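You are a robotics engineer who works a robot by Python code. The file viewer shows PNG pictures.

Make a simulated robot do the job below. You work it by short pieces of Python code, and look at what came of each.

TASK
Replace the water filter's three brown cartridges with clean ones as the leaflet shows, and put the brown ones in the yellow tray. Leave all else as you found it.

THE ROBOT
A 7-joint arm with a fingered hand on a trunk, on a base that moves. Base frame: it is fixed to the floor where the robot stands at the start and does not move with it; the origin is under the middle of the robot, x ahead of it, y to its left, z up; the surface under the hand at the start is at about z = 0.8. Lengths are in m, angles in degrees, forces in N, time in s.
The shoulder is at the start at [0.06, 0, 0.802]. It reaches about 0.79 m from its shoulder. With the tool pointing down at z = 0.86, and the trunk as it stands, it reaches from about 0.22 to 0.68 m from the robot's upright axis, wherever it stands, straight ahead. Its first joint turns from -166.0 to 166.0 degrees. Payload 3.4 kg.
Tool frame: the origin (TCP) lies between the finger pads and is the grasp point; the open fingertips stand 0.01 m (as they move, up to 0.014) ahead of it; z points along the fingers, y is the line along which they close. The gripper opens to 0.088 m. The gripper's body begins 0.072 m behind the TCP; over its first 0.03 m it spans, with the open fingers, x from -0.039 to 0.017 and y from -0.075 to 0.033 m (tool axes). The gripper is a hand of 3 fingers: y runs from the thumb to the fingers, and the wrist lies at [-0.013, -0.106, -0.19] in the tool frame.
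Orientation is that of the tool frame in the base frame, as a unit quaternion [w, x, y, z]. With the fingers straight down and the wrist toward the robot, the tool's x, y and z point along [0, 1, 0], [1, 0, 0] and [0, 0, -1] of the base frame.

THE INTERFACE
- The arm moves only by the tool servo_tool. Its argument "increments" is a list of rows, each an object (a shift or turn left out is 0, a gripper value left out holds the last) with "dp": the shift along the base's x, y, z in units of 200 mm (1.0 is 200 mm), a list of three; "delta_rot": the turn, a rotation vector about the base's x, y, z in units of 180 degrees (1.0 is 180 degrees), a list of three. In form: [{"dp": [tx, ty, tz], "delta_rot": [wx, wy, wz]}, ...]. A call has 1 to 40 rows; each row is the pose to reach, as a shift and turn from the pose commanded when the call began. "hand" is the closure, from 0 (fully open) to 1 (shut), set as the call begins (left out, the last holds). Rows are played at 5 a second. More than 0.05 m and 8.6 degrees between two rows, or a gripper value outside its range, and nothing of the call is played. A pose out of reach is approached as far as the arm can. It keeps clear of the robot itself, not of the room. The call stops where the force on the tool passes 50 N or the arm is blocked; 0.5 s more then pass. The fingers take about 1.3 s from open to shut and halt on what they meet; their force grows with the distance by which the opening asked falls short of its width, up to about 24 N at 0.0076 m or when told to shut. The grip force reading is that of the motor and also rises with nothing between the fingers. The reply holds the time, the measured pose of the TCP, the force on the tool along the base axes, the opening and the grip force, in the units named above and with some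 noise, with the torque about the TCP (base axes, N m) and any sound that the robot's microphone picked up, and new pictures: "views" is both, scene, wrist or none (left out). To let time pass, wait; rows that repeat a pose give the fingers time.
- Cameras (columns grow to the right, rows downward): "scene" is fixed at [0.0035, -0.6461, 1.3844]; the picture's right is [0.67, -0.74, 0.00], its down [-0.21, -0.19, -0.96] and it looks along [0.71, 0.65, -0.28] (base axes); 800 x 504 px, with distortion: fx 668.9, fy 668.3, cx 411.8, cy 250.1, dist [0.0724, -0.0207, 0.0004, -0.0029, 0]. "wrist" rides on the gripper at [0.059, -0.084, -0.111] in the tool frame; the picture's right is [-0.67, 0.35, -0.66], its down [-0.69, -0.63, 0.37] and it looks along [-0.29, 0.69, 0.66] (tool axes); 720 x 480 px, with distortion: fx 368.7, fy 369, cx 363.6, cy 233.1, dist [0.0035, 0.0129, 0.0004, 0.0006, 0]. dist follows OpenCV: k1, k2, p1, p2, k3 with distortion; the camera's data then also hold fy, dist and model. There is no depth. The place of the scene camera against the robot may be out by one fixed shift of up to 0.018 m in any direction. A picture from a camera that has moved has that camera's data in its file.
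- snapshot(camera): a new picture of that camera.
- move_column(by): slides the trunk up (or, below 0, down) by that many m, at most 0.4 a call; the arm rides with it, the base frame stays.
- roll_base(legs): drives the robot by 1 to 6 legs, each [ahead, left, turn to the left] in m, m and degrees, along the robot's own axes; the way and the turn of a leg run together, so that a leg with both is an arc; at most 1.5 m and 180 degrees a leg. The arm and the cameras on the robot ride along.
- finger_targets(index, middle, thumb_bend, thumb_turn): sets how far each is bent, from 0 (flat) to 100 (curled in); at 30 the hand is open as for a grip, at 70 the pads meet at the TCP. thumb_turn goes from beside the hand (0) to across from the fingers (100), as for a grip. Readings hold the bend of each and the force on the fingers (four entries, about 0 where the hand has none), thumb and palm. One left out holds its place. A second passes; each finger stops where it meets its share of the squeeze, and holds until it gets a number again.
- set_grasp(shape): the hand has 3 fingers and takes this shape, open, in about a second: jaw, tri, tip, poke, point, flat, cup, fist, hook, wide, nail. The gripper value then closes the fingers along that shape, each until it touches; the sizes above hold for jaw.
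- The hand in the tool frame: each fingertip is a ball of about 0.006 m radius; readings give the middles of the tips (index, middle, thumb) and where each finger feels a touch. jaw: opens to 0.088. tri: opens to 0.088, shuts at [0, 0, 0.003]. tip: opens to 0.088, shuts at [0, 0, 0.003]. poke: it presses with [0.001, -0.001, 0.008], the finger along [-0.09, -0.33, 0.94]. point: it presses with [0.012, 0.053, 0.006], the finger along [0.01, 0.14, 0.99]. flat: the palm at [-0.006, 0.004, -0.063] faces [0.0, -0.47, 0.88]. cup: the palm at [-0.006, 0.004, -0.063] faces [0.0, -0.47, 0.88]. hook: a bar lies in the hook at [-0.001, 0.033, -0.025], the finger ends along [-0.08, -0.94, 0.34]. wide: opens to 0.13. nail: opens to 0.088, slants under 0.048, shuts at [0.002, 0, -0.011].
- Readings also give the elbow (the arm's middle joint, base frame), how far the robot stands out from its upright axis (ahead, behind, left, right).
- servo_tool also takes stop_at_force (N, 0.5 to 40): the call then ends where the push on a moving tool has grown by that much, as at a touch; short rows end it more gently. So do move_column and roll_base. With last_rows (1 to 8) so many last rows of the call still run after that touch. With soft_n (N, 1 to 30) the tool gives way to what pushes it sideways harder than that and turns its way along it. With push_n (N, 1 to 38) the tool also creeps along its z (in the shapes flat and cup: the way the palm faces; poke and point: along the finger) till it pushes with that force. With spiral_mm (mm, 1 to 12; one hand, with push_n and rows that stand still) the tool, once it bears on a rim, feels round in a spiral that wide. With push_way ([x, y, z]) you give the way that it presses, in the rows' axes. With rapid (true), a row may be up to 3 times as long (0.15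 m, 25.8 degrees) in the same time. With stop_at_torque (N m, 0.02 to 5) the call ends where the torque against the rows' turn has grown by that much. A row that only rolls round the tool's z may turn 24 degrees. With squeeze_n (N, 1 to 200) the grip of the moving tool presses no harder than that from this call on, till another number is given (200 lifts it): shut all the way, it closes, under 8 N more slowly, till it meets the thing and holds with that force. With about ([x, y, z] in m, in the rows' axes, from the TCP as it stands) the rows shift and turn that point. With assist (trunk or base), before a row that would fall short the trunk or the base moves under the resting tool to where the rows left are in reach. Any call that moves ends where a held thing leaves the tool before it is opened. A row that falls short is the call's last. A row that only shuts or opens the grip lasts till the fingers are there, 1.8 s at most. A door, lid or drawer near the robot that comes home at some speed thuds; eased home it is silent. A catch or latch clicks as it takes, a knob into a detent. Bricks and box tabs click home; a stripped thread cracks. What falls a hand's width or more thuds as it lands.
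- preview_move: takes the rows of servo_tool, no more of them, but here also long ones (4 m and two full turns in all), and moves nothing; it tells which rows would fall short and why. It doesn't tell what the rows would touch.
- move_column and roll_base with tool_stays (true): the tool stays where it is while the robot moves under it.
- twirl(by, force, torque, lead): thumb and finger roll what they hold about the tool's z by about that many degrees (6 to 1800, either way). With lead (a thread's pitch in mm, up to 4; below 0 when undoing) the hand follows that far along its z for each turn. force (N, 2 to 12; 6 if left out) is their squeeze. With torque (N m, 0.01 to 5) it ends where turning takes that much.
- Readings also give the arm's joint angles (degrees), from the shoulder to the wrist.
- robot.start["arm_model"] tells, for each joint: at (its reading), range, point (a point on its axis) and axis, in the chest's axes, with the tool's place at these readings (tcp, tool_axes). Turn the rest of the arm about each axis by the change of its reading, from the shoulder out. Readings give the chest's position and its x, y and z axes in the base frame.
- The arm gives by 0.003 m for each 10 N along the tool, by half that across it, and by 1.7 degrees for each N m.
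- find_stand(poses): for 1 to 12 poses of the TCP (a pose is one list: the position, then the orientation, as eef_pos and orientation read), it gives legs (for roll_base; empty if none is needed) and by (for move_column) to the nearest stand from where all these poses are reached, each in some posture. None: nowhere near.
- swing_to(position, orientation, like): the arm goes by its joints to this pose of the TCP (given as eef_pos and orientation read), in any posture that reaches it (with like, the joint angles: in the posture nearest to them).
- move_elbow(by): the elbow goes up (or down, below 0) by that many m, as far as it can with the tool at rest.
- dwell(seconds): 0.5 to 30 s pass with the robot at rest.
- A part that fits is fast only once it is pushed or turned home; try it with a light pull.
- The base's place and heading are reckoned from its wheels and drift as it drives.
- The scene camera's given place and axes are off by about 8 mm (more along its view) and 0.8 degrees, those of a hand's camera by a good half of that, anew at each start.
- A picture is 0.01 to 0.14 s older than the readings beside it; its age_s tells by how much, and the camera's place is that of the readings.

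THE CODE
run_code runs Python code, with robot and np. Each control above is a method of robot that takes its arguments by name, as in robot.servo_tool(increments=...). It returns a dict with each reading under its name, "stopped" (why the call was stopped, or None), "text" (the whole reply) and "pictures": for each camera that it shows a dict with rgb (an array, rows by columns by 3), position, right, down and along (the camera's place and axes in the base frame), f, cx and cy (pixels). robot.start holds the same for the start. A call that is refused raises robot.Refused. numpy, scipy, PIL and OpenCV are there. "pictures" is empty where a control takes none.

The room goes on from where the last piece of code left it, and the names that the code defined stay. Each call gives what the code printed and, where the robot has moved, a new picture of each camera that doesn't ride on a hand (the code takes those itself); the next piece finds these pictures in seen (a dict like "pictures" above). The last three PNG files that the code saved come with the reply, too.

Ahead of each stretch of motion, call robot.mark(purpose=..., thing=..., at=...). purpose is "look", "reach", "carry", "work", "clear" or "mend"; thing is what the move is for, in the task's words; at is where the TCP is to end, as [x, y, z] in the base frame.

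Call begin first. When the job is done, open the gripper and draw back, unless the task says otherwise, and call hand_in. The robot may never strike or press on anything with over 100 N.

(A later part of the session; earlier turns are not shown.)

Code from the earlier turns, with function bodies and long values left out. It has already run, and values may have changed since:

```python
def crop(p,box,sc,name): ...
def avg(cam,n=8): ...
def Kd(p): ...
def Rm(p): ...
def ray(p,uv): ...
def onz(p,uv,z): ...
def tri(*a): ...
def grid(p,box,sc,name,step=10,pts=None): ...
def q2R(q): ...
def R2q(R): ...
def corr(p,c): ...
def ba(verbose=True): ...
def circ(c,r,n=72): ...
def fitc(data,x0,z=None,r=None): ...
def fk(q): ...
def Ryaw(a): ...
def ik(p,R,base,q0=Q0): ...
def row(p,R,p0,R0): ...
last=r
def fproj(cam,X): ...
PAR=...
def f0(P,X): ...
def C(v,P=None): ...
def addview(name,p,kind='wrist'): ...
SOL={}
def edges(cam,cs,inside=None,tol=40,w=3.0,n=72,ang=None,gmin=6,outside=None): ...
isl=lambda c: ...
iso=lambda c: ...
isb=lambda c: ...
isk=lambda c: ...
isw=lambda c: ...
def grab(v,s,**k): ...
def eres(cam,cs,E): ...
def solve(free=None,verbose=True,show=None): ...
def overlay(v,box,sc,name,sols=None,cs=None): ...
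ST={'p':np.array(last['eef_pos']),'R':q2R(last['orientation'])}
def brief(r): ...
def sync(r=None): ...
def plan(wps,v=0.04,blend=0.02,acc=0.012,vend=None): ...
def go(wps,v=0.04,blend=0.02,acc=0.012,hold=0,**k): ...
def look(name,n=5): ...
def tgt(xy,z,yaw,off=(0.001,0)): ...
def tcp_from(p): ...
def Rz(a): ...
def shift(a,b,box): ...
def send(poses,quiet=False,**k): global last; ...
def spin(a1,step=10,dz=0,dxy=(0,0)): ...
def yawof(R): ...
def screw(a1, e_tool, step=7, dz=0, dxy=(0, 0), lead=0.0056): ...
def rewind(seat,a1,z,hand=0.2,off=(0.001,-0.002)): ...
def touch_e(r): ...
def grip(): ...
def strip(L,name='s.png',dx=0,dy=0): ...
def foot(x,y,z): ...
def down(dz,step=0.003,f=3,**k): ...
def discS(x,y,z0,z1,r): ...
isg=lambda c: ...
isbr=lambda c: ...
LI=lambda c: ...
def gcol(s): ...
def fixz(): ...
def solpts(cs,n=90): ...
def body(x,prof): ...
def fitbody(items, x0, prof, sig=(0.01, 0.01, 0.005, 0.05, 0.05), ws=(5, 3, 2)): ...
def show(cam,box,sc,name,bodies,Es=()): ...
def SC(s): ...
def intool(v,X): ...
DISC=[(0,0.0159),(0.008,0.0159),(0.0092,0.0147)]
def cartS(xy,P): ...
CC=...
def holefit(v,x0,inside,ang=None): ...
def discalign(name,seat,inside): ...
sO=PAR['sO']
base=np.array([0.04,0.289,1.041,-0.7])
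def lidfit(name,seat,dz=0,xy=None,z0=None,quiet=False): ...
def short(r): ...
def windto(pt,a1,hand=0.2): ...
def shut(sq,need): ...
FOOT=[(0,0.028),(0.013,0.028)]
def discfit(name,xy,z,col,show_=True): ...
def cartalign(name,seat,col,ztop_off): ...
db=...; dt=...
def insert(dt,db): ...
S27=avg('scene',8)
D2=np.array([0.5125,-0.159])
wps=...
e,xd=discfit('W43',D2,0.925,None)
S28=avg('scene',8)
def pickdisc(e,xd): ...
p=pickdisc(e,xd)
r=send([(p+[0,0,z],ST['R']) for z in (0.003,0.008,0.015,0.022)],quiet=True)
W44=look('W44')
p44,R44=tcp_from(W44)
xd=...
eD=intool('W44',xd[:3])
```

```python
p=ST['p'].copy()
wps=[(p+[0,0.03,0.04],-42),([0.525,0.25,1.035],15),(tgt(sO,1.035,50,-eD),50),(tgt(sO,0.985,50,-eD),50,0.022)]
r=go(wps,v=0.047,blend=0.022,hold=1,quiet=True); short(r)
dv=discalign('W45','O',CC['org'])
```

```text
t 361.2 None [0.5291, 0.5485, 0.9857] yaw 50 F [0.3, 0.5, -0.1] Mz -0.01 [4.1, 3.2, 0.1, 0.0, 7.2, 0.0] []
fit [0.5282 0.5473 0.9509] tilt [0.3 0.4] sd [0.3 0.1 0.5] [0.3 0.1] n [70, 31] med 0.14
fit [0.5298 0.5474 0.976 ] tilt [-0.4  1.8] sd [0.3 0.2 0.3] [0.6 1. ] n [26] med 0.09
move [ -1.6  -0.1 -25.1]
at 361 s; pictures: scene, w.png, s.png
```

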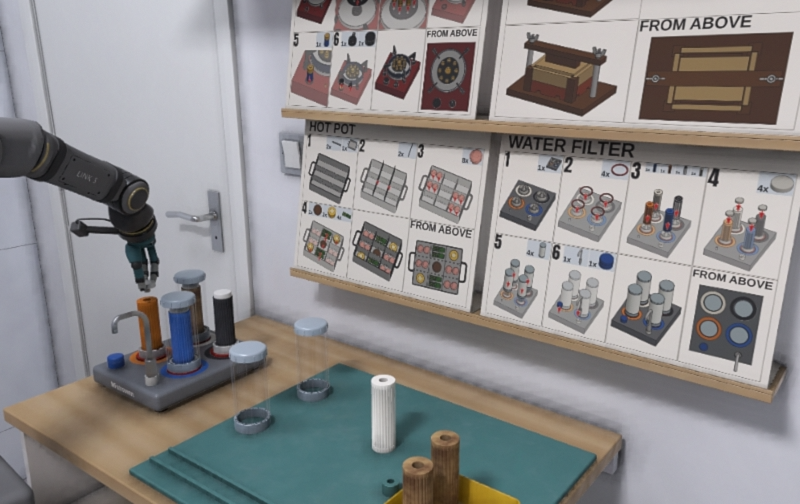

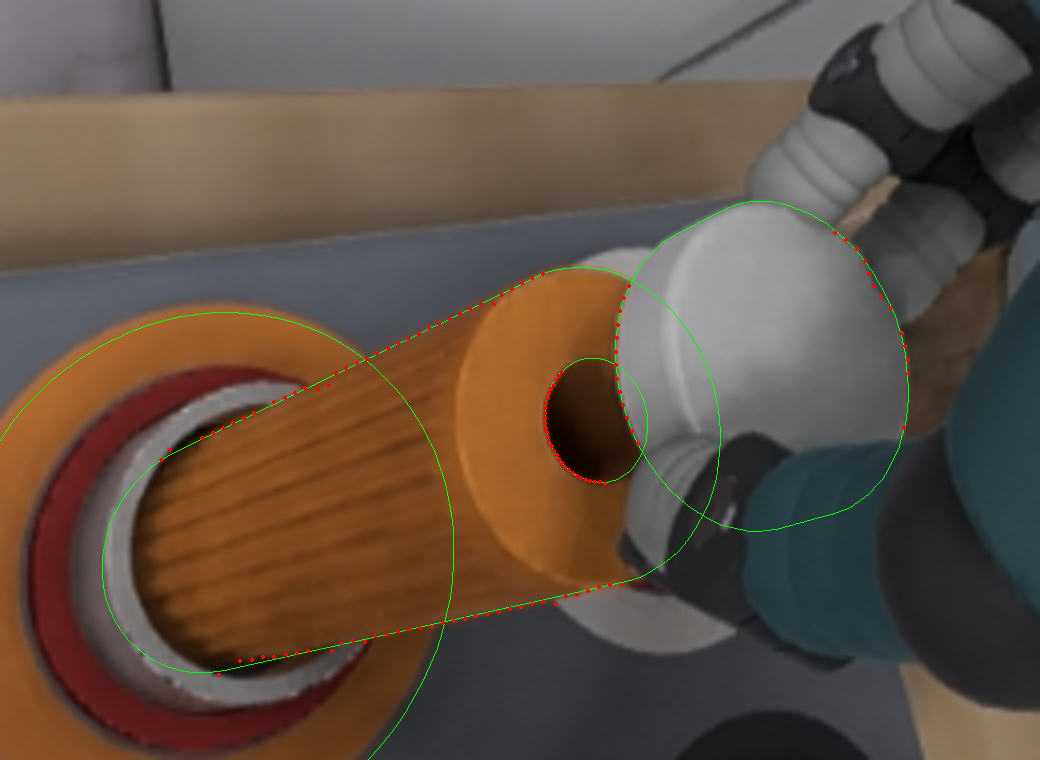

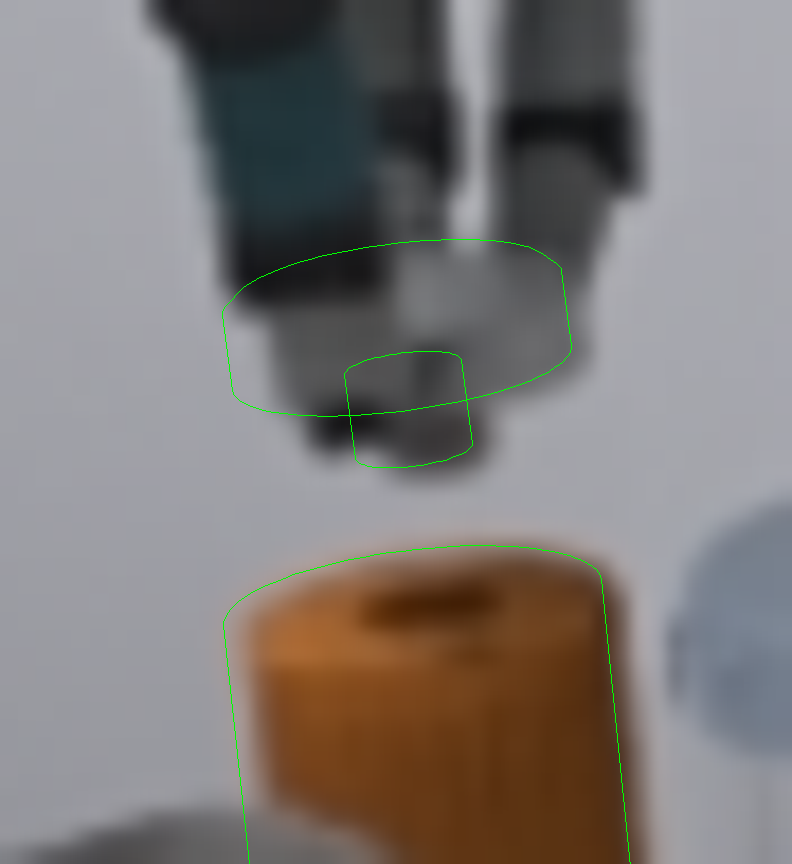

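```python
def putdisc(dv):
    p=ST['p']+np.r_[dv[:2],0]; D=-dv[2]
    ds=[0.004,0.008,0.012]+list(np.arange(0.015,D+0.0051,0.0025))
    r=send([(p-[0,0,d],ST['R']) for d in ds],stop_at_force=4,quiet=True); short(r); print('went',p[2]-r['eef_pos'][2],'of',D)
    return r
r=putdisc(dv)
SOL['discO']=lambda P:discS(*P['sO'],*P['disc'])
W46=look('W46'); show(C('W46'),(220,230,440,420),5,'w.png',[SOL['discO'](PAR)])
S29=avg('scene',8); show(SC(S29),(125,272,170,317),18,'s.png',[SOL['discO'](PAR)])
sW=PAR['sW']
p=ST['p'].copy()
for a0,a1 in((-40,95),(-30,85),(-20,75)):
    ps=[(p+[0,0,0.06],ST['R']),(tgt(sW,1.02,a0),Ryaw(a0)),(tgt(sW,0.964,a0),Ryaw(a0))]+[(tgt(sW,0.975,a),Ryaw(a)) for a in np.linspace(a0,a1,8)[1:]]+[(tgt(sW,0.975,a),Ryaw(a)) for a in np.linspace(a1,a0,8)[1:]]
    print(a0,a1,robot.preview_move(increments=[row(p_,R,ST['p'],ST['R']) for p_,R in ps])['text'])
q=np.array(last['joint angles'])
for a in (-50,-40,-30,0,30,60,80,90,100):
    q,e_=ik(tgt(sW,0.975,a),Ryaw(a),base,q);print(a,q.round(0),round(e_,1))
for a in (0,15,30,45,60):
    q,e_=ik(tgt(sW,1.125,a),Ryaw(a),base,q);print('hi',a,q.round(0),round(e_,1))
```

```text
t 363.8 stopped in row 10: the force on the tool changed by as much as was asked; the commanded pose now lies on the row's line, as far along as the tool got [0.5275, 0.5474, 0.9623] yaw 50 F [-0.9, 0.2, 1.6] Mz 0.0 [4.5, 3.7, 0.0, 0.0, 7.5, 0.0] []
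went 0.022699999999999942 of 0.02510766717748969
-40 95 every row is in reach
fingertips at the last pose, as now bent (base frame): [[0.64, 0.55, 0.971], [0.631, 0.538, 0.971], [0.608, 0.57, 0.971]]
-30 85 every row is in reach
fingertips at the last pose, as now bent (base frame): [[0.641, 0.553, 0.971], [0.634, 0.54, 0.971], [0.606, 0.567, 0.971]]
-20 75 every row is in reach
fingertips at the last pose, as now bent (base frame): [[0.642, 0.556, 0.971], [0.636, 0.542, 0.971], [0.604, 0.564, 0.971]]
-50 [-41.  68. -16.  18. -22.  91.  84.] 0.0
-40 [-44.  55. -16.  43. -24.  75.  80.] 0.0
-30 [-44.  48. -14.  54. -25.  65.  74.] 0.0
0 [-35.  37.  -4.  72. -25.  42.  46.] 0.0
30 [-13.  36.  19.  74. -14.  34.   3.] 0.0
60 [  1.  47.  39.  63.  -6.  47. -38.] 0.0
80 [ -1.  58.  44.  45.  -5.  64. -58.] 0.0
90 [ -7.  67.  44.  27.  -6.  78. -68.] 0.0
100 [-14.  71.  24.  14.  14.  88. -79.] 9.6
hi 0 [-38.  39. -13.  40. -10.  69.  31.] 0.0
hi 15 [-32.  36.  -6.  46.  -4.  63.  13.] 0.0
hi 30 [-26.  36.   1.  45.   3.  62.  -5.] 0.0
hi 45 [-20.  40.   7.  38.   9.  67. -22.] 0.0
hi 60 [-20.  54.   4.  14.  19.  82. -37.] 1.5
at 364 s; pictures: scene, w.png, s.png
```

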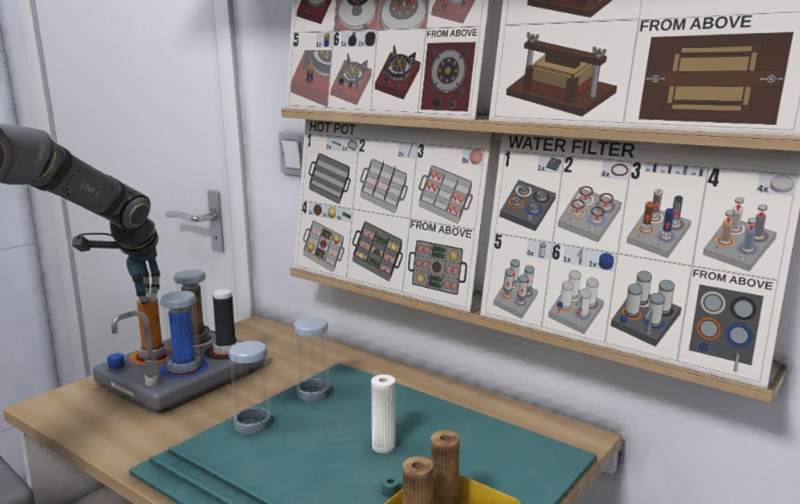

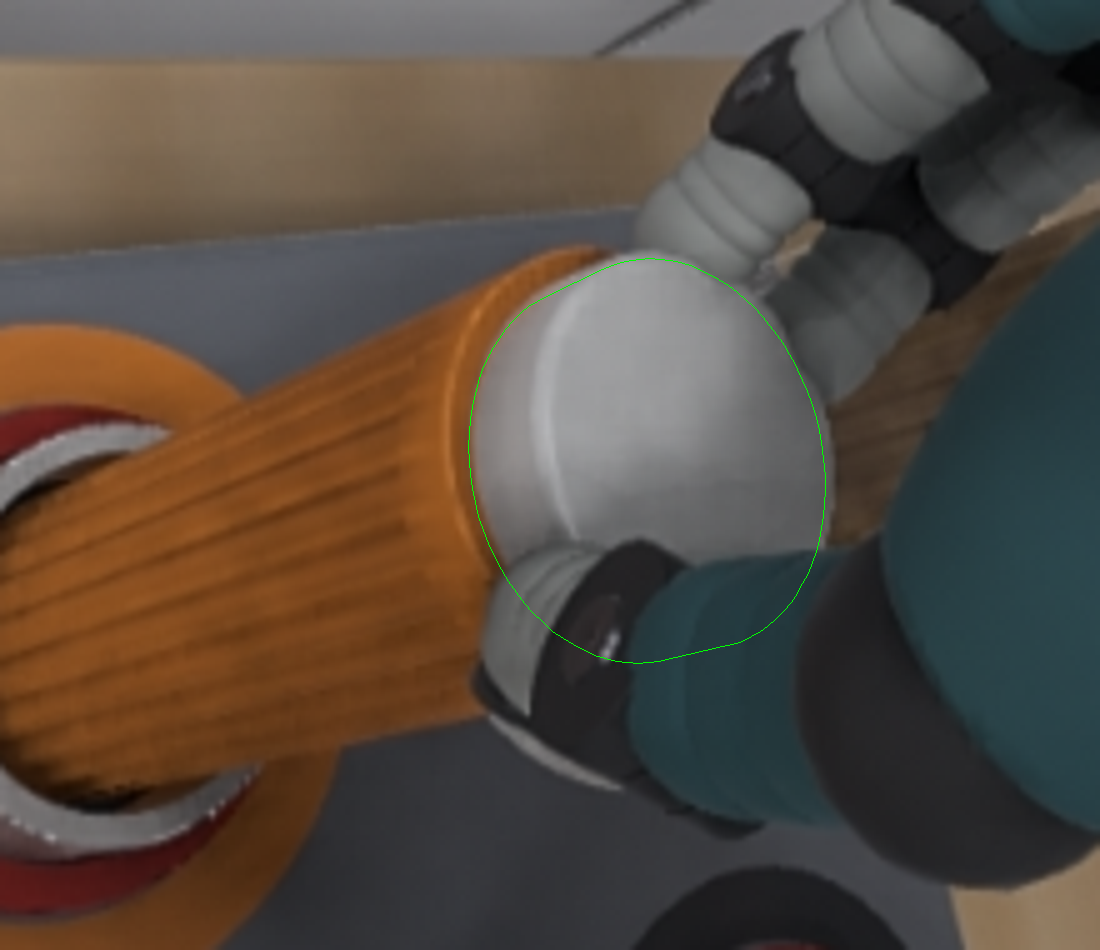

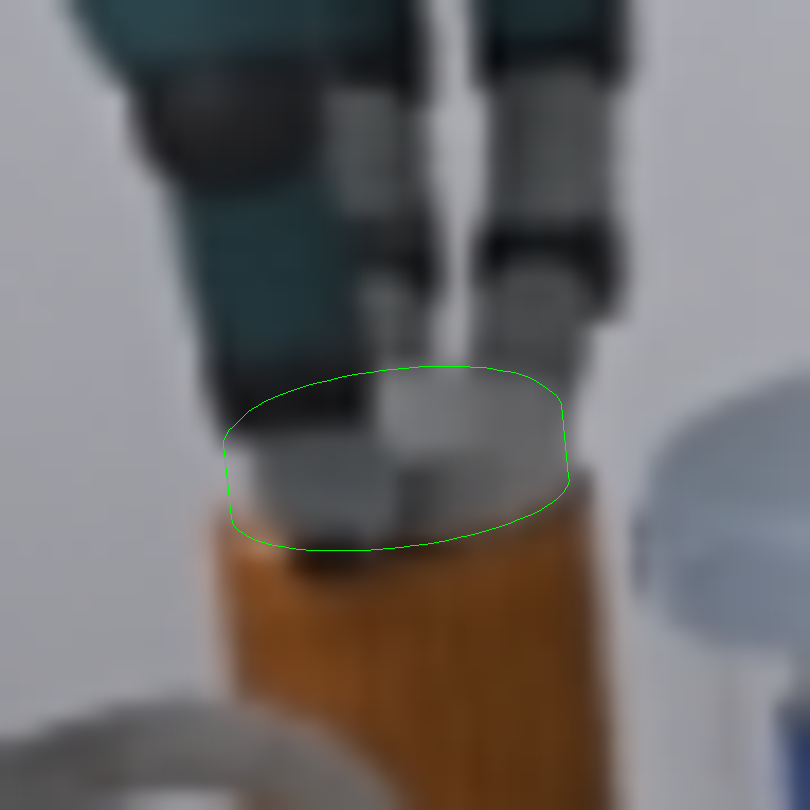

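```python
robot.mark(purpose='clear',thing='grey disc',at=[*sO,1.0])
p=ST['p'].copy()
r=send([(p,ST['R'])]*2,hand=0.2,quiet=True,squeeze_n=200)
robot.mark(purpose='reach',thing='housing of the white seat',at=[*sW,0.965])
r=go([(p+[0,0,0.06],44,0.03),(tgt(sW,1.03,-32),-32),(tgt(sW,1.01,-40,(0.001,0)),-40)],v=0.045,blend=0.02,quiet=True); short(r)
e,x=lidfit('W47','W')
S30=avg('scene',8); crop(S30,(110,255,260,380),7,'s.png')
```

```text
t 369.3 None [0.6233, 0.5585, 1.0085] yaw -40 F [0.5, -0.7, 0.2] Mz -0.02 [0.0, 0.1, 0.0, 0.0, 0.1, 0.0] []
fit [0.6206 0.5571 0.978 ] tilt [ 0. -0.] sd [0.1 0.1 0.2] [0.2 0.2] n [67] med 0.1
lid in tool [-0.0028 -0.0003  0.0293]
at 369 s; pictures: scene, w.png, s.png
```

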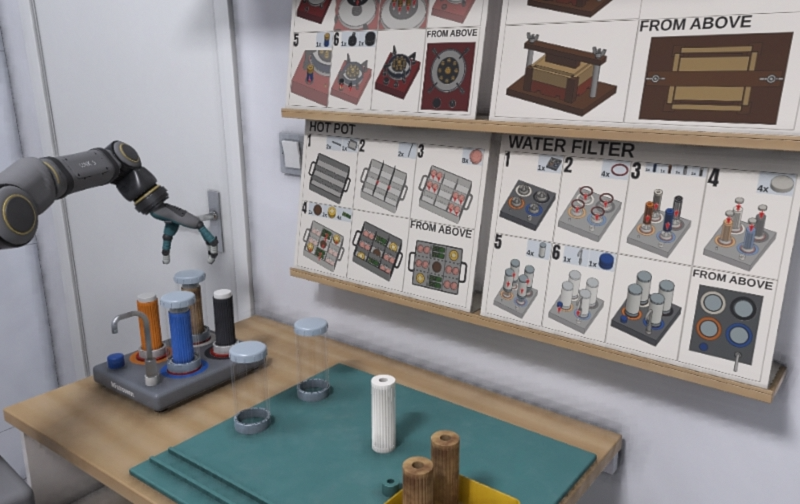

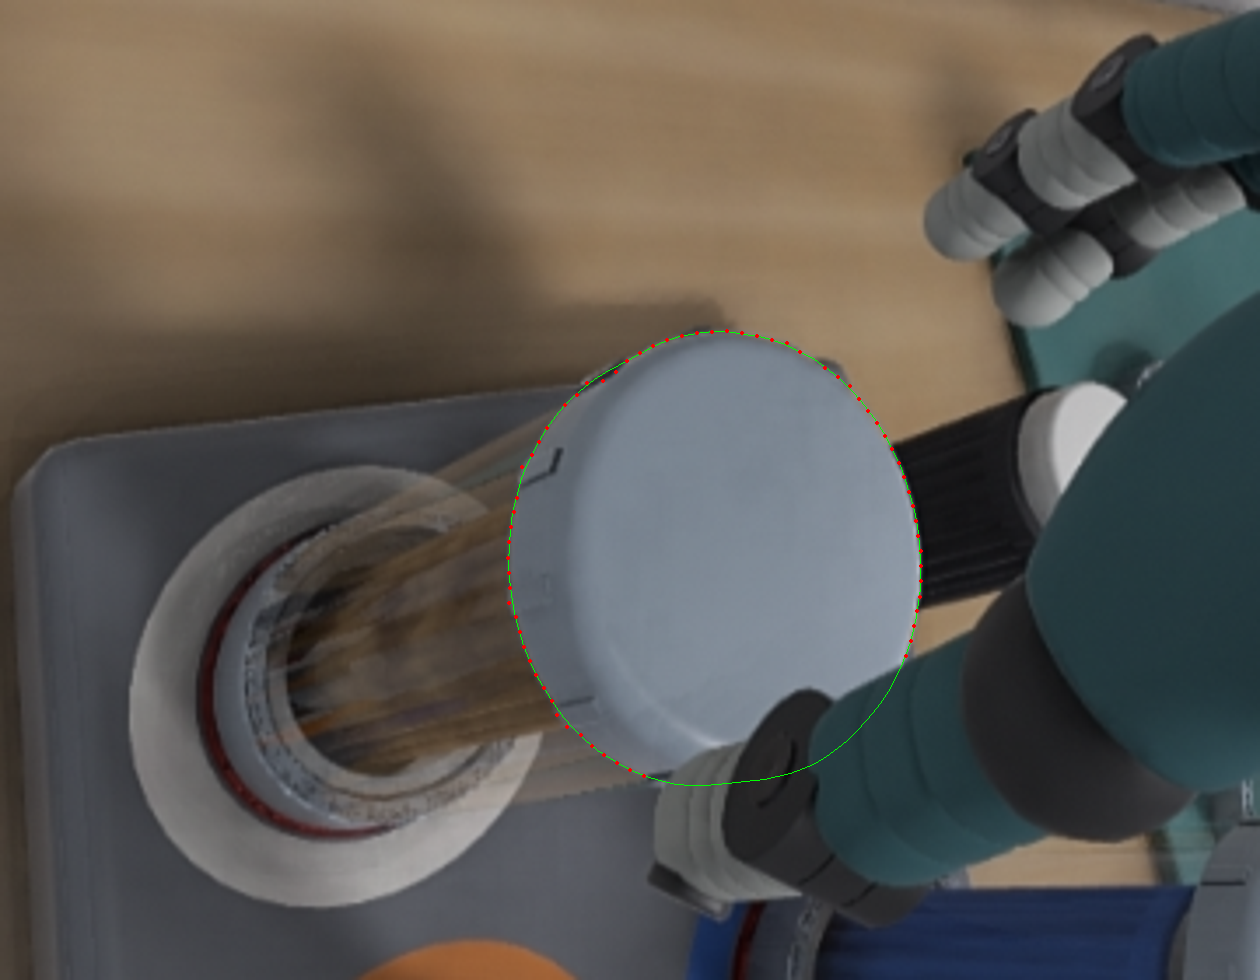

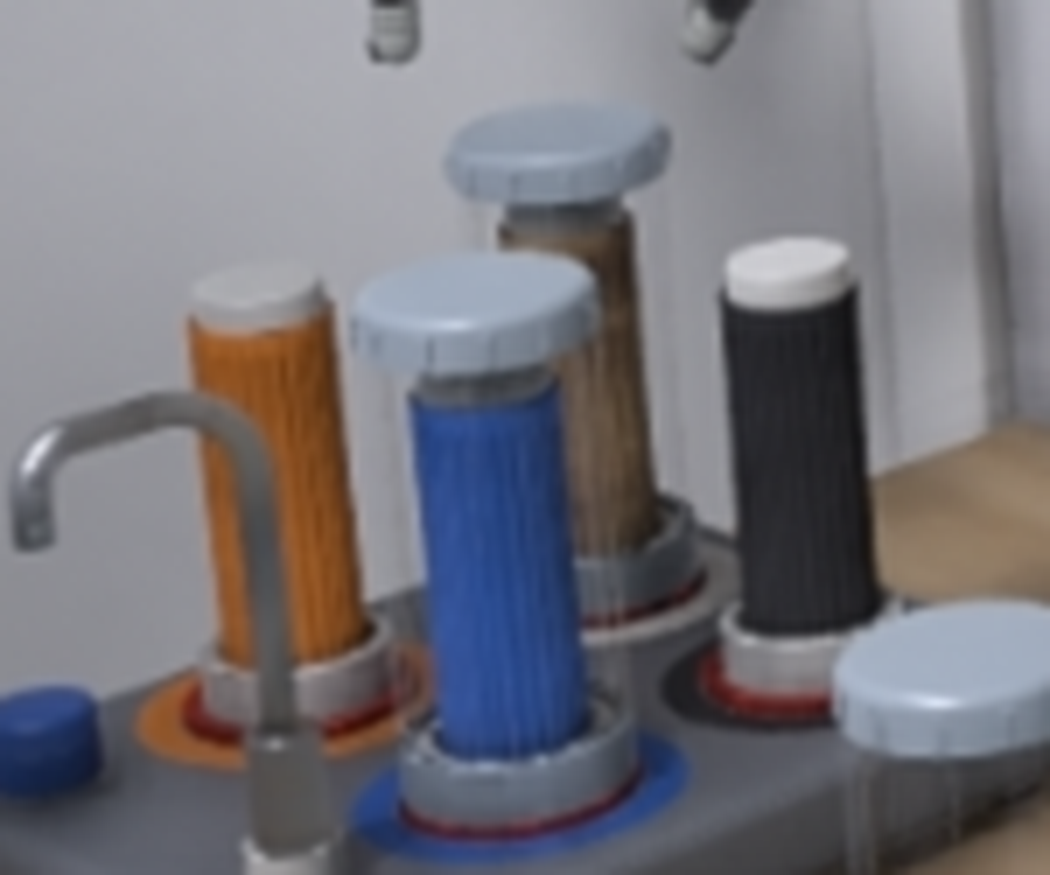

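```python
pW=ST['p']+ST['R']@[-0.0018,-0.0003,0]; pW[2]=0.9655
r=go([(pW,-40)],v=0.02,quiet=True); short(r)
robot.mark(purpose='work',thing='housing of the white seat',at=[*sW,0.975])
tot=0
def unstroke(seat,pG,a0,a1,first=False,dz=0.001,hold=0):
    global tot
    if not first: windto(pG+[0,0,0.003*tot/360],a0)
    r=shut(200,14)
    e,x=lidfit('Wx',seat,dz=0.003*tot/360,quiet=True)
    ee=np.clip(e[:2],-0.003,0.003)*0.8
    ps=screw(a1,ee,step=9,lead=0.003,dz=dz)
    r=send(ps+[ps[-1]]*hold,stop_at_torque=0.5,quiet=True); short(r)
    if not r['stopped']: tot+=a1-a0
    return r
for k in range(4):
    r=unstroke('W',pW,-40,88,first=k==0)
    if r['stopped']: break
print(tot)
```

```text
t 370.4 None [0.624, 0.5562, 0.9649] yaw -40 F [-0.3, 0.5, 0.6] Mz 0.02 [0.0, 0.0, 0.0, 0.1, 0.0, 0.0] []
   t 372.7 None [0.6239, 0.5567, 0.9633] yaw -40 F [0.3, 0.11, -0.18] Mz 0.01 [15.5, 8.3, 0.1, 0.0, 23.2, 0.0] []
fit [0.6206 0.5572 0.9803] tilt [0.  0.1] sd [0.2 0.3 0.5] [0.3 0.3] n [40] med 0.15
lid in tool [-0.0022 -0.0024 -0.0156]
   t 376.9 None [0.6174, 0.5591, 0.9646] yaw 88 F [1.5, 3.6, -0.8] Mz -0.02 [15.4, 9.9, 0.0, 0.1, 21.4, 0.0] []
   t 381.5 None [0.6204, 0.5559, 0.9664] yaw -40 F [0.2, 0.0, 0.2] Mz 0.0 [0.0, 0.1, 0.0, 0.1, 0.1, 0.0] []
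   t 383.4 None [0.6204, 0.556, 0.9661] yaw -40 F [-0.33, -0.24, 0.03] Mz -0.02 [15.6, 8.3, 0.1, 0.1, 23.9, 0.0] []
fit [0.6208 0.5556 0.9808] tilt [0.3 0.1] sd [0.2 0.4 0.6] [0.6 0.3] n [43] med 0.16
lid in tool [ 0.      0.0004 -0.0137]
   t 387.6 None [0.6223, 0.5567, 0.9687] yaw 88 F [-1.1, 4.9, 0.5] Mz -0.03 [17.7, 10.1, 0.0, 0.1, 23.1, 0.0] []
   t 392.5 None [0.6212, 0.5562, 0.9661] yaw -40 F [-0.6, -0.2, -0.4] Mz -0.04 [0.0, 0.0, 0.0, 0.1, 0.1, 0.0] []
   t 394.1 None [0.6207, 0.5562, 0.9662] yaw -40 F [0.12, 0.02, 0.18] Mz -0.01 [12.6, 5.7, 0.0, 0.0, 19.5, 0.1] []
fit [0.6219 0.5569 0.9819] tilt [0.1 0.1] sd [0.3 0.4 0.5] [0.3 0.3] n [39] med 0.19
lid in tool [ 0.0001 -0.0002 -0.015 ]
   t 398.6 None [0.6224, 0.5567, 0.968] yaw 88 F [0.3, 4.3, -3.1] Mz -0.06 [17.0, 11.5, 0.1, 0.1, 22.5, 0.0] []
   t 403.6 None [0.6213, 0.5567, 0.969] yaw -40 F [-0.5, 0.0, -0.3] Mz 0.0 [0.0, 0.1, 0.0, 0.0, 0.1, 0.0] []
   t 405.6 None [0.6218, 0.5564, 0.9675] yaw -40 F [-0.15, 0.46, 0.02] Mz 0.02 [14.2, 8.6, 0.1, 0.0, 24.4, 0.0] []
fit [0.6217 0.5567 0.9822] tilt [0.1 0.3] sd [0.4 0.6 0.9] [0.3 0.8] n [37] med 0.15
lid in tool [-0.0004  0.0007 -0.0143]
   t 409.8 None [0.62, 0.5569, 0.9695] yaw 88 F [0.7, 4.3, -0.4] Mz -0.04 [17.1, 10.3, 0.1, 0.0, 21.2, 0.0] []
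512
at 410 s; pictures: scene
```

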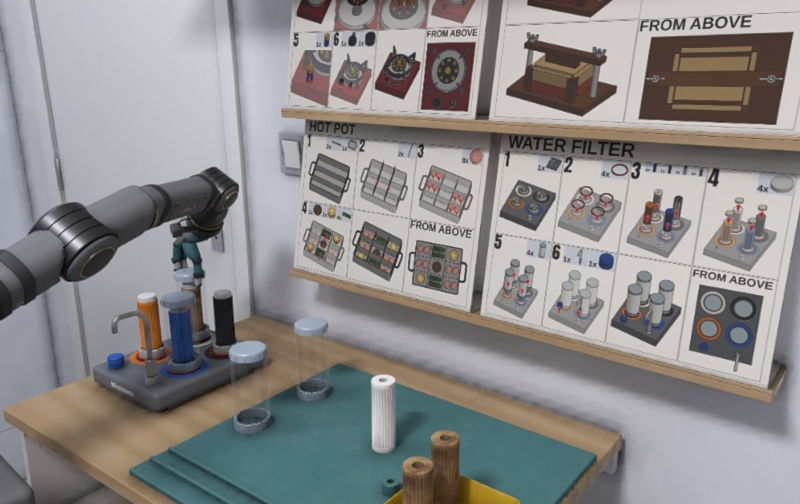

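```python
for k in range(4):
    r=unstroke('W',pW,-40,88)
    if r['stopped']: break
if not r['stopped']:
    r=unstroke('W',pW,-40,40,dz=0.005,hold=2)
print(tot)
e,x=lidfit('W48','W',dz=0.013,quiet=True)
S31=avg('scene',8)
zf=x[2]-0.136
show(C('W48'),(100,180,460,460),3.5,'w.png',[body([*sW,zf,0,0],FOOT),SOL['ringW'](PAR)])
show(SC(S31),(160,250,230,360),9,'s.png',[body([*sW,zf,0,0],FOOT)])
```

```text
t 414.8 None [0.6219, 0.5564, 0.9687] yaw -40 F [0.0, 0.7, 0.2] Mz 0.01 [0.0, 0.1, 0.0, 0.1, 0.0, 0.0] []
   t 416.6 None [0.6217, 0.5563, 0.9687] yaw -40 F [0.05, -0.31, 0.19] Mz 0.0 [14.3, 8.3, 0.0, 0.1, 21.6, 0.1] []
fit [0.6218 0.5575 0.9833] tilt [0.1 0.1] sd [0.2 0.3 0.4] [0.3 0.3] n [42] med 0.16
lid in tool [-0.     -0.0008 -0.0154]
   t 420.9 None [0.6227, 0.5586, 0.9704] yaw 88 F [-1.7, 3.4, -3.7] Mz -0.04 [17.6, 10.5, 0.0, 0.0, 23.4, 0.1] []
   t 425.9 None [0.6209, 0.556, 0.9696] yaw -40 F [-0.1, 0.0, 0.2] Mz 0.0 [0.0, 0.1, 0.1, 0.0, 0.0, 0.0] []
   t 427.9 None [0.6205, 0.5564, 0.9692] yaw -40 F [-0.02, -0.24, 0.03] Mz -0.02 [13.4, 7.6, 0.1, 0.1, 21.0, 0.0] []
fit [0.6221 0.5588 0.9845] tilt [0.1 0.1] sd [0.2 0.3 0.5] [0.3 0.3] n [41] med 0.26
lid in tool [ 0.0005 -0.0002 -0.0149]
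   t 432.4 None [0.6222, 0.5583, 0.971] yaw 88 F [0.5, 4.5, 0.1] Mz -0.07 [17.4, 10.3, 0.1, 0.0, 23.6, 0.0] []
   t 438.1 None [0.623, 0.5562, 0.9718] yaw -40 F [-1.4, -0.6, 0.4] Mz 0.01 [0.0, 0.0, 0.0, 0.1, 0.1, 0.1] []
   t 439.8 None [0.6227, 0.5567, 0.9715] yaw -40 F [-0.1, 0.21, -0.01] Mz -0.03 [14.6, 8.4, 0.1, 0.1, 24.1, 0.0] []
fit [0.6218 0.5566 0.9852] tilt [0.1 0.1] sd [0.3 0.4 0.5] [0.4 0.4] n [31] med 0.16
lid in tool [-0.0015 -0.0006 -0.0146]
   t 443.9 None [0.6205, 0.5577, 0.9729] yaw 88 F [-3.0, 5.3, -1.3] Mz -0.04 [17.5, 10.4, 0.0, 0.0, 22.6, 0.0] []
   t 448.8 None [0.6222, 0.5574, 0.9724] yaw -40 F [0.2, 0.1, 0.5] Mz 0.0 [0.1, 0.1, 0.0, 0.1, 0.0, 0.0] []
   t 450.7 None [0.622, 0.5578, 0.9721] yaw -40 F [0.3, -0.02, 0.02] Mz 0.03 [14.9, 9.3, 0.0, 0.1, 23.5, 0.1] []
fit [0.6208 0.5566 0.9852] tilt [0.  0.1] sd [0.3 0.4 0.5] [0.3 0.3] n [38] med 0.25
lid in tool [-0.0012 -0.0005 -0.015 ]
   t 454.9 None [0.6199, 0.5588, 0.9738] yaw 88 F [-1.3, 3.9, -0.9] Mz -0.05 [16.8, 10.5, 0.1, 0.0, 23.5, 0.0] []
   t 459.5 None [0.6234, 0.5564, 0.9741] yaw -40 F [-0.3, -0.6, -0.3] Mz 0.02 [0.1, 0.0, 0.0, 0.0, 0.0, 0.1] []
   t 461.3 None [0.6234, 0.5569, 0.9738] yaw -40 F [-0.36, -0.27, -0.13] Mz -0.03 [14.9, 8.9, 0.0, 0.0, 24.1, 0.0] []
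fit [0.6221 0.5561 0.9884] tilt [0.1 0.1] sd [0.3 0.4 0.5] [0.3 0.3] n [32] med 0.16
lid in tool [-0.0012 -0.0005 -0.0143]
   t 465.1 None [0.6203, 0.5561, 0.978] yaw 40 F [0.62, 0.48, -1.3] Mz -0.02 [15.8, 10.8, 0.0, 0.1, 24.6, 0.0] []
1104
fit [0.6194 0.556  0.9924] tilt [-0.1 -0. ] sd [0.4 0.2 0.6] [0.3 0.3] n [36] med 0.18
lid in tool [-0.0007 -0.0008 -0.0142]
at 465 s; pictures: scene, w.png, s.png
```

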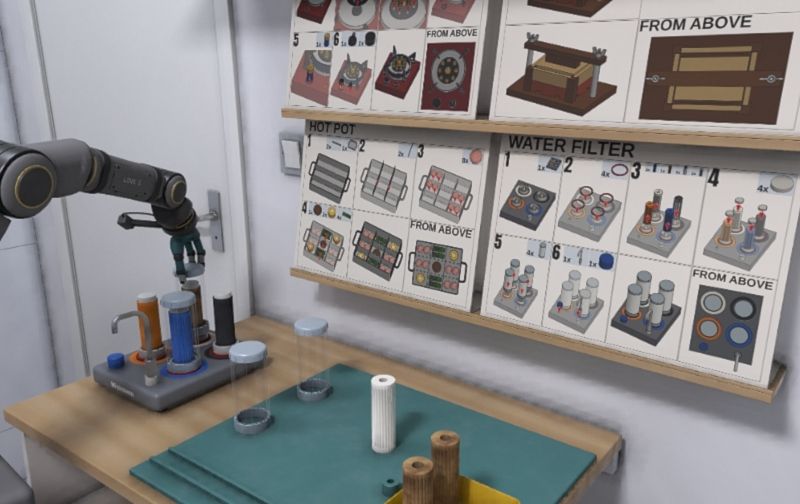

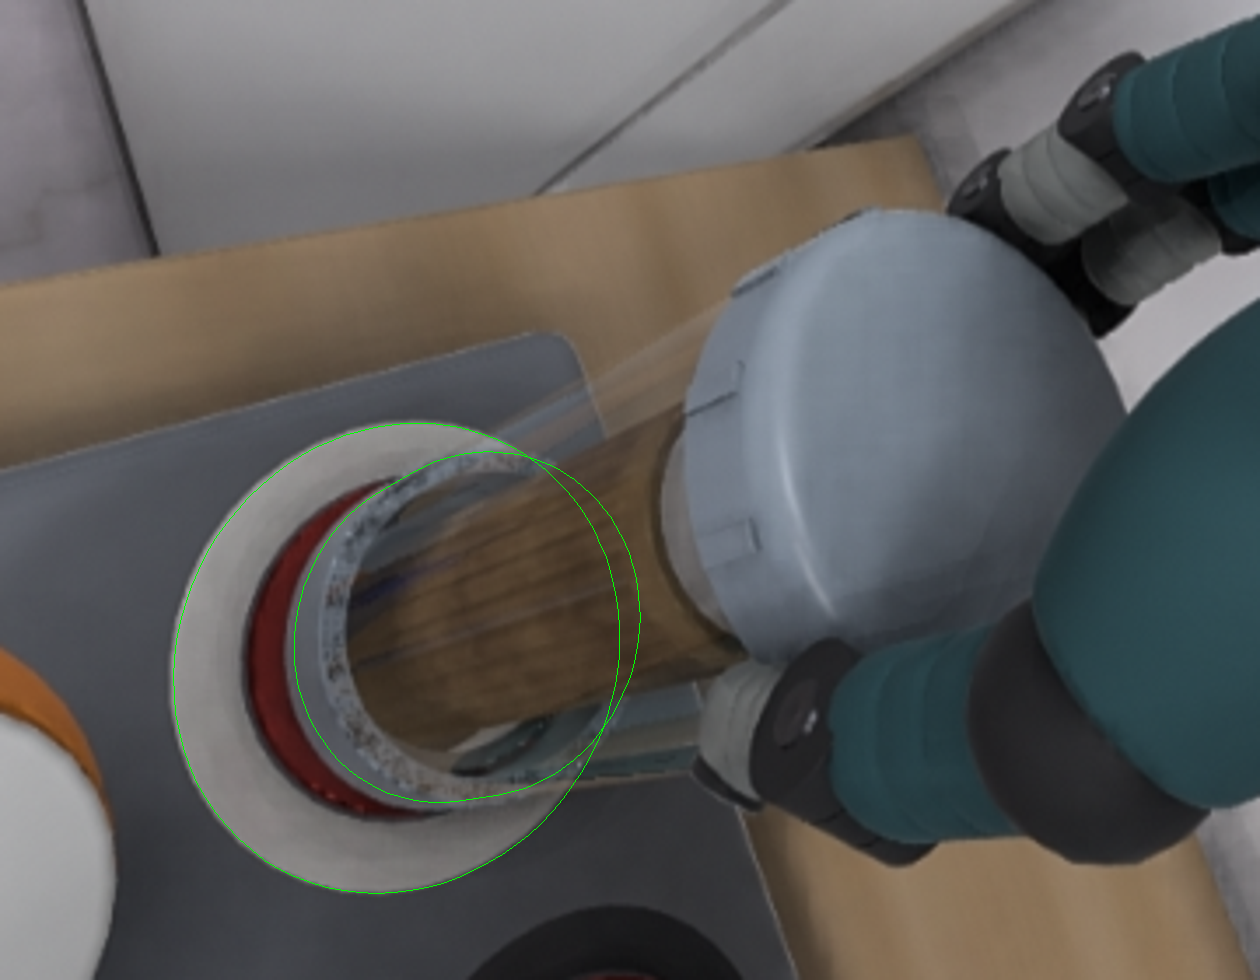

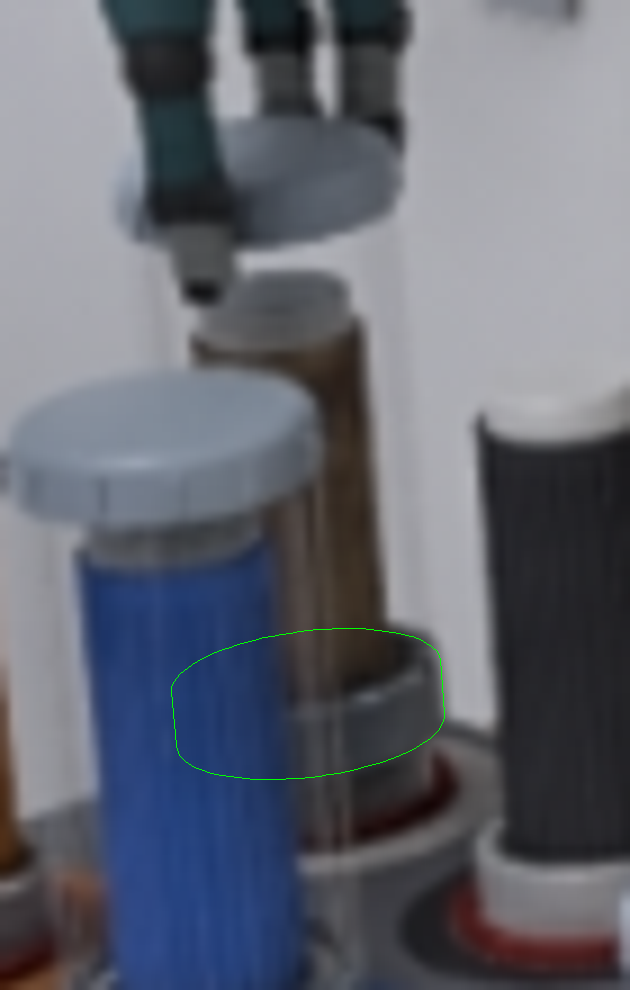

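```python
PARK3=np.array([0.612,0.15])
robot.mark(purpose='carry',thing='housing of the white seat',at=[*PARK3,0.93])
p=ST['p']+[0.0015,0.0015,0]
wps=[(p+[0,0,0.015],40,0.015),(p+[0,0,0.138],30,0.03),([0.615,0.30,p[2]+0.13],10),([*PARK3,p[2]+0.115],0),([*PARK3,0.941],0,0.035)]
ps=plan(wps,blend=0.018); print(np.array([q[0] for q in ps]).round(3))
pv=robot.preview_move(increments=[row(p_,R,ST['p'],ST['R']) for p_,R in ps])['text']; print(pv)
if pv.startswith('every row'):
    r=send(ps,quiet=True); short(r)
    r=down(0.018,0.002,f=2.5,quiet=True); short(r)
    W49=look('W49'); crop(W49,(0,0,720,480),1.6,'w.png')
```

```text
[[0.621 0.558 0.991]
 [0.621 0.558 1.008]
 [0.621 0.558 1.036]
 [0.621 0.558 1.065]
 [0.621 0.558 1.094]
 [0.621 0.551 1.116]
 [0.62  0.516 1.116]
 [0.619 0.477 1.115]
 [0.618 0.438 1.114]
 [0.617 0.399 1.113]
 [0.617 0.36  1.112]
 [0.616 0.321 1.11 ]
 [0.615 0.283 1.108]
 [0.614 0.244 1.104]
 [0.613 0.205 1.1  ]
 [0.612 0.167 1.096]
 [0.612 0.15  1.076]
 [0.612 0.15  1.042]
 [0.612 0.15  1.008]
 [0.612 0.15  0.975]
 [0.612 0.15  0.953]
 [0.612 0.15  0.941]]
every row is in reach
fingertips at the last pose, as now bent (base frame): [[0.641, 0.155, 0.937], [0.641, 0.14, 0.937], [0.581, 0.15, 0.938]]
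   t 470.5 None [0.6142, 0.1494, 0.9389] yaw 0 F [0.2, -0.1, -1.2] Mz -0.01 [15.5, 8.7, 0.0, 0.0, 23.7, 0.0] []
   t 472.5 stopped in row 8: the force on the tool changed by as much as was asked; the commanded pose now lies on the row's line, as far along as the tool got [0.6147, 0.1509, 0.9326] yaw 0 F [0.2, 0.7, -0.4] Mz 0.0 [15.4, 9.9, 0.1, 0.0, 24.5, 0.1] []
at 472 s; pictures: scene, w.png
```

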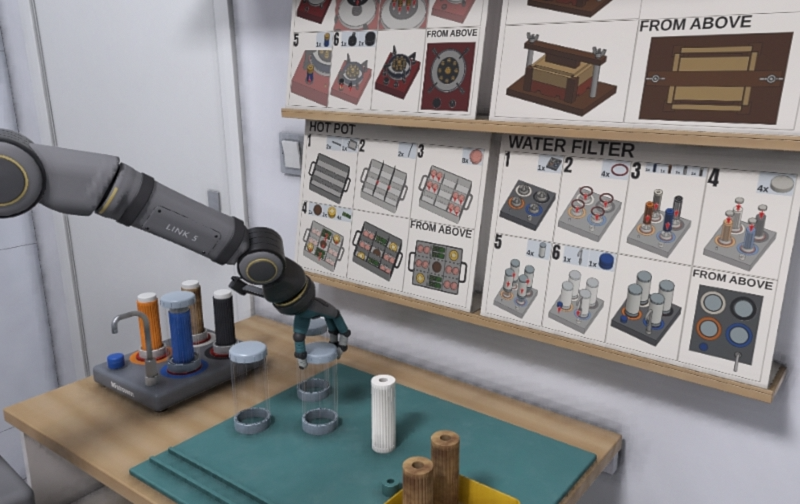

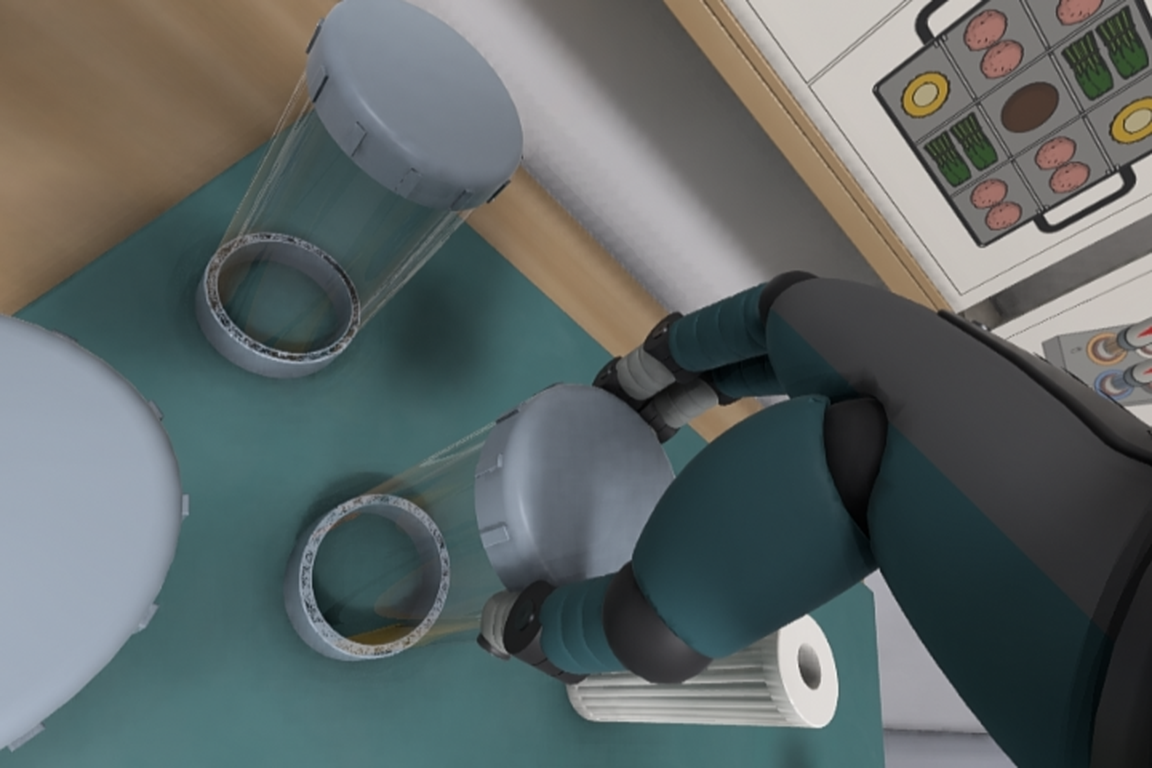

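```python
robot.mark(purpose='clear',thing='housing of the white seat',at=[*PARK3,0.98])
p=ST['p']-[0,0,0.001]
r=send([(p,ST['R'])]*2,hand=0.2,quiet=True)
robot.mark(purpose='reach',thing='brown cartridge of the white seat',at=[*sW,0.937])
r=go([(p+[0,0,0.07],0,0.03),([0.618,0.36,1.035],25),(tgt(sW,1.03,48),48),(tgt(sW,0.995,48,(0.001,0.001)),48,0.03)],v=0.045,blend=0.025,quiet=True); short(r)
e,xd=discfit('W50',sW,0.9506,None)
```

```text
t 477.0 None [0.6226, 0.5606, 0.9916] yaw 48 F [-0.2, -0.4, -0.3] Mz 0.02 [0.0, 0.0, 0.0, 0.0, 0.1, 0.1] []
fit [0.622  0.5571 0.9512] tilt [0.  0.1] sd [0.2 0.  0.2] [0.2 0.2] n [72] med 0.07
in tool [-0.001  -0.0026  0.0403]
at 477 s; pictures: scene, w.png
```

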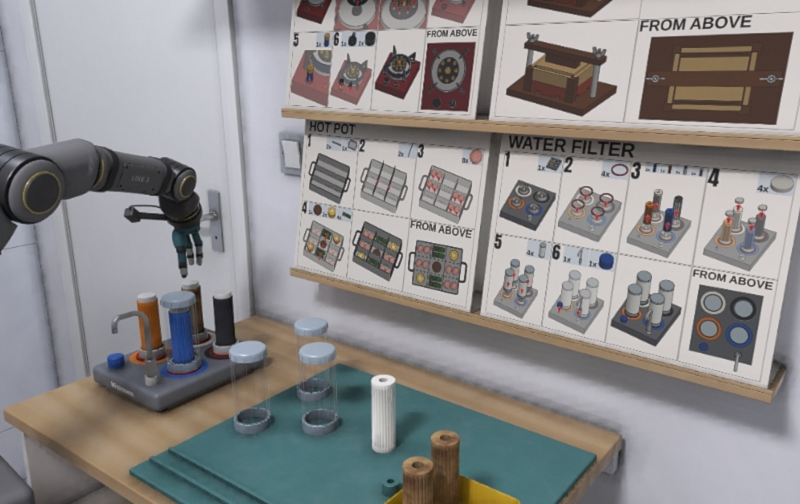

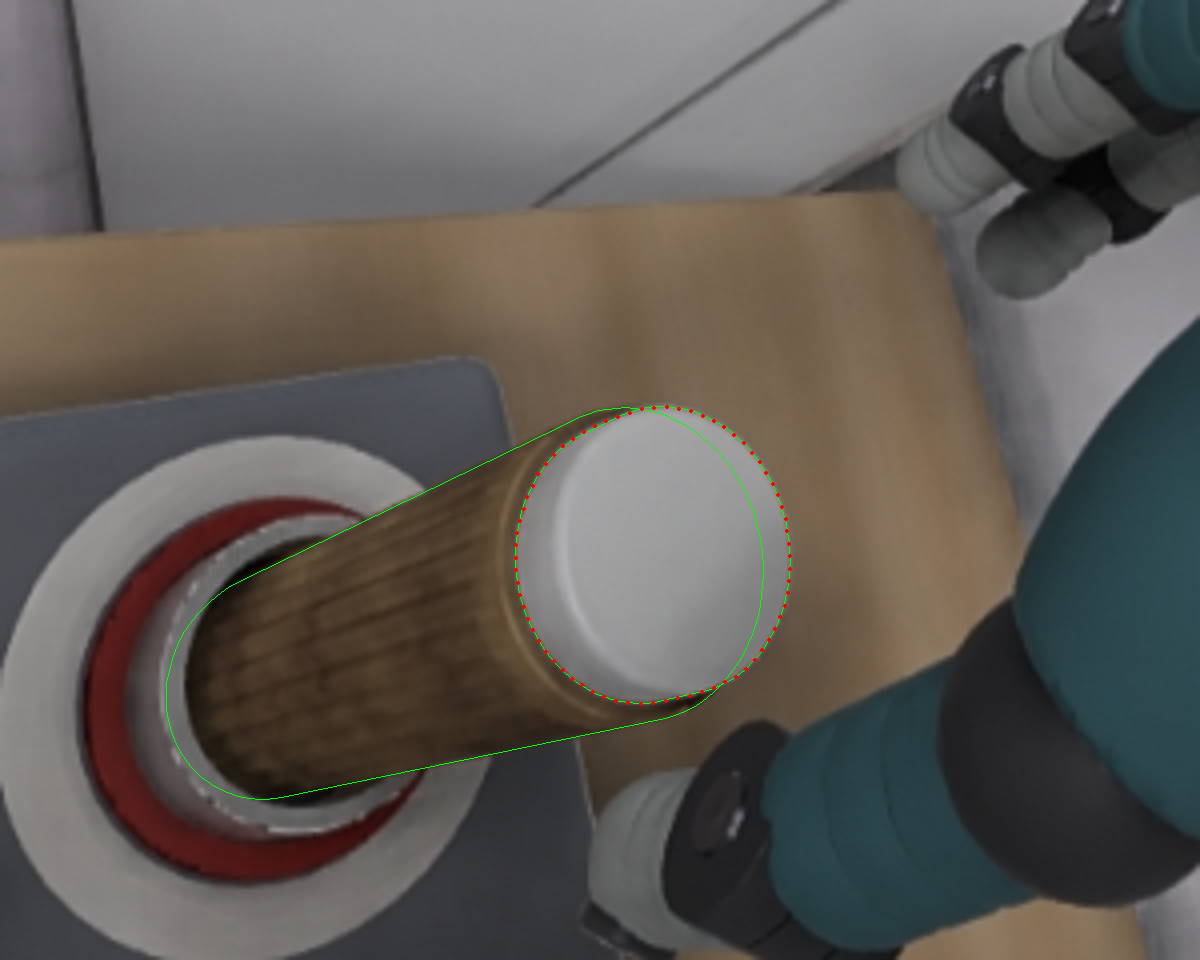

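```python
p=ST['p']+ST['R']@(e-np.array([-0.001,-0.001,-0.014]))
r=go([(p,48)],v=0.022,hand=0.35,quiet=True); short(r)
r=shut(20,12); zg=r['eef_pos'][2]
T3=np.array([0.466,-0.205])
robot.mark(purpose='carry',thing='brown cartridge',at=[*T3,0.912])
wps=[(p+[0,0,0.03],48,0.012),(p+[0,0,0.155],36),([0.60,0.36,1.09],15),([0.49,0.0,1.07],-30),([*T3,1.05],-50),([*T3,0.924],-50,0.03)]
ps=plan(wps,v=0.045,blend=0.02); print(len(ps)); print(np.array([q[0] for q in ps]).round(3))
pv=robot.preview_move(increments=[row(p_,R,ST['p'],ST['R']) for p_,R in ps])['text']; print(pv)
if pv.startswith('every row'):
    r=send(ps,quiet=True); short(r)
    W51=look('W51'); crop(W51,(0,0,720,480),2,'w.png')
```

```text
t 478.2 None [0.6209, 0.5577, 0.9389] yaw 48 F [0.0, 0.3, -0.2] Mz -0.02 [0.0, 0.0, 0.0, 0.1, 0.0, 0.0] []
   t 480.6 None [0.6208, 0.5576, 0.9385] yaw 48 F [0.01, 0.09, 0.04] Mz 0.0 [11.1, 5.2, 0.0, 0.1, 17.1, 0.0] []
29
[[ 0.621  0.557  0.951]
 [ 0.621  0.557  0.963]
 [ 0.621  0.557  0.976]
 [ 0.621  0.557  1.   ]
 [ 0.621  0.557  1.035]
 [ 0.621  0.557  1.079]
 [ 0.618  0.529  1.095]
 [ 0.613  0.484  1.094]
 [ 0.608  0.439  1.092]
 [ 0.604  0.395  1.091]
 [ 0.597  0.351  1.089]
 [ 0.584  0.308  1.087]
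 [ 0.571  0.265  1.085]
 [ 0.558  0.222  1.082]
 [ 0.545  0.179  1.08 ]
 [ 0.532  0.136  1.078]
 [ 0.518  0.093  1.075]
 [ 0.505  0.05   1.073]
 [ 0.492  0.007  1.07 ]
 [ 0.486 -0.037  1.066]
 [ 0.481 -0.081  1.062]
 [ 0.475 -0.126  1.058]
 [ 0.47  -0.17   1.053]
 [ 0.466 -0.201  1.046]
 [ 0.466 -0.205  1.02 ]
 [ 0.466 -0.205  0.99 ]
 [ 0.466 -0.205  0.96 ]
 [ 0.466 -0.205  0.936]
 [ 0.466 -0.205  0.924]]
every row is in reach
fingertips at the last pose, as now bent (base frame): [[0.484, -0.216, 0.92], [0.471, -0.224, 0.92], [0.453, -0.188, 0.921]]
   t 486.9 None [0.4662, -0.2062, 0.9221] yaw -50 F [-0.3, -0.9, -1.5] Mz -0.03 [12.6, 4.8, 0.0, 0.0, 17.8, 0.0] []
at 487 s; pictures: scene, w.png
```

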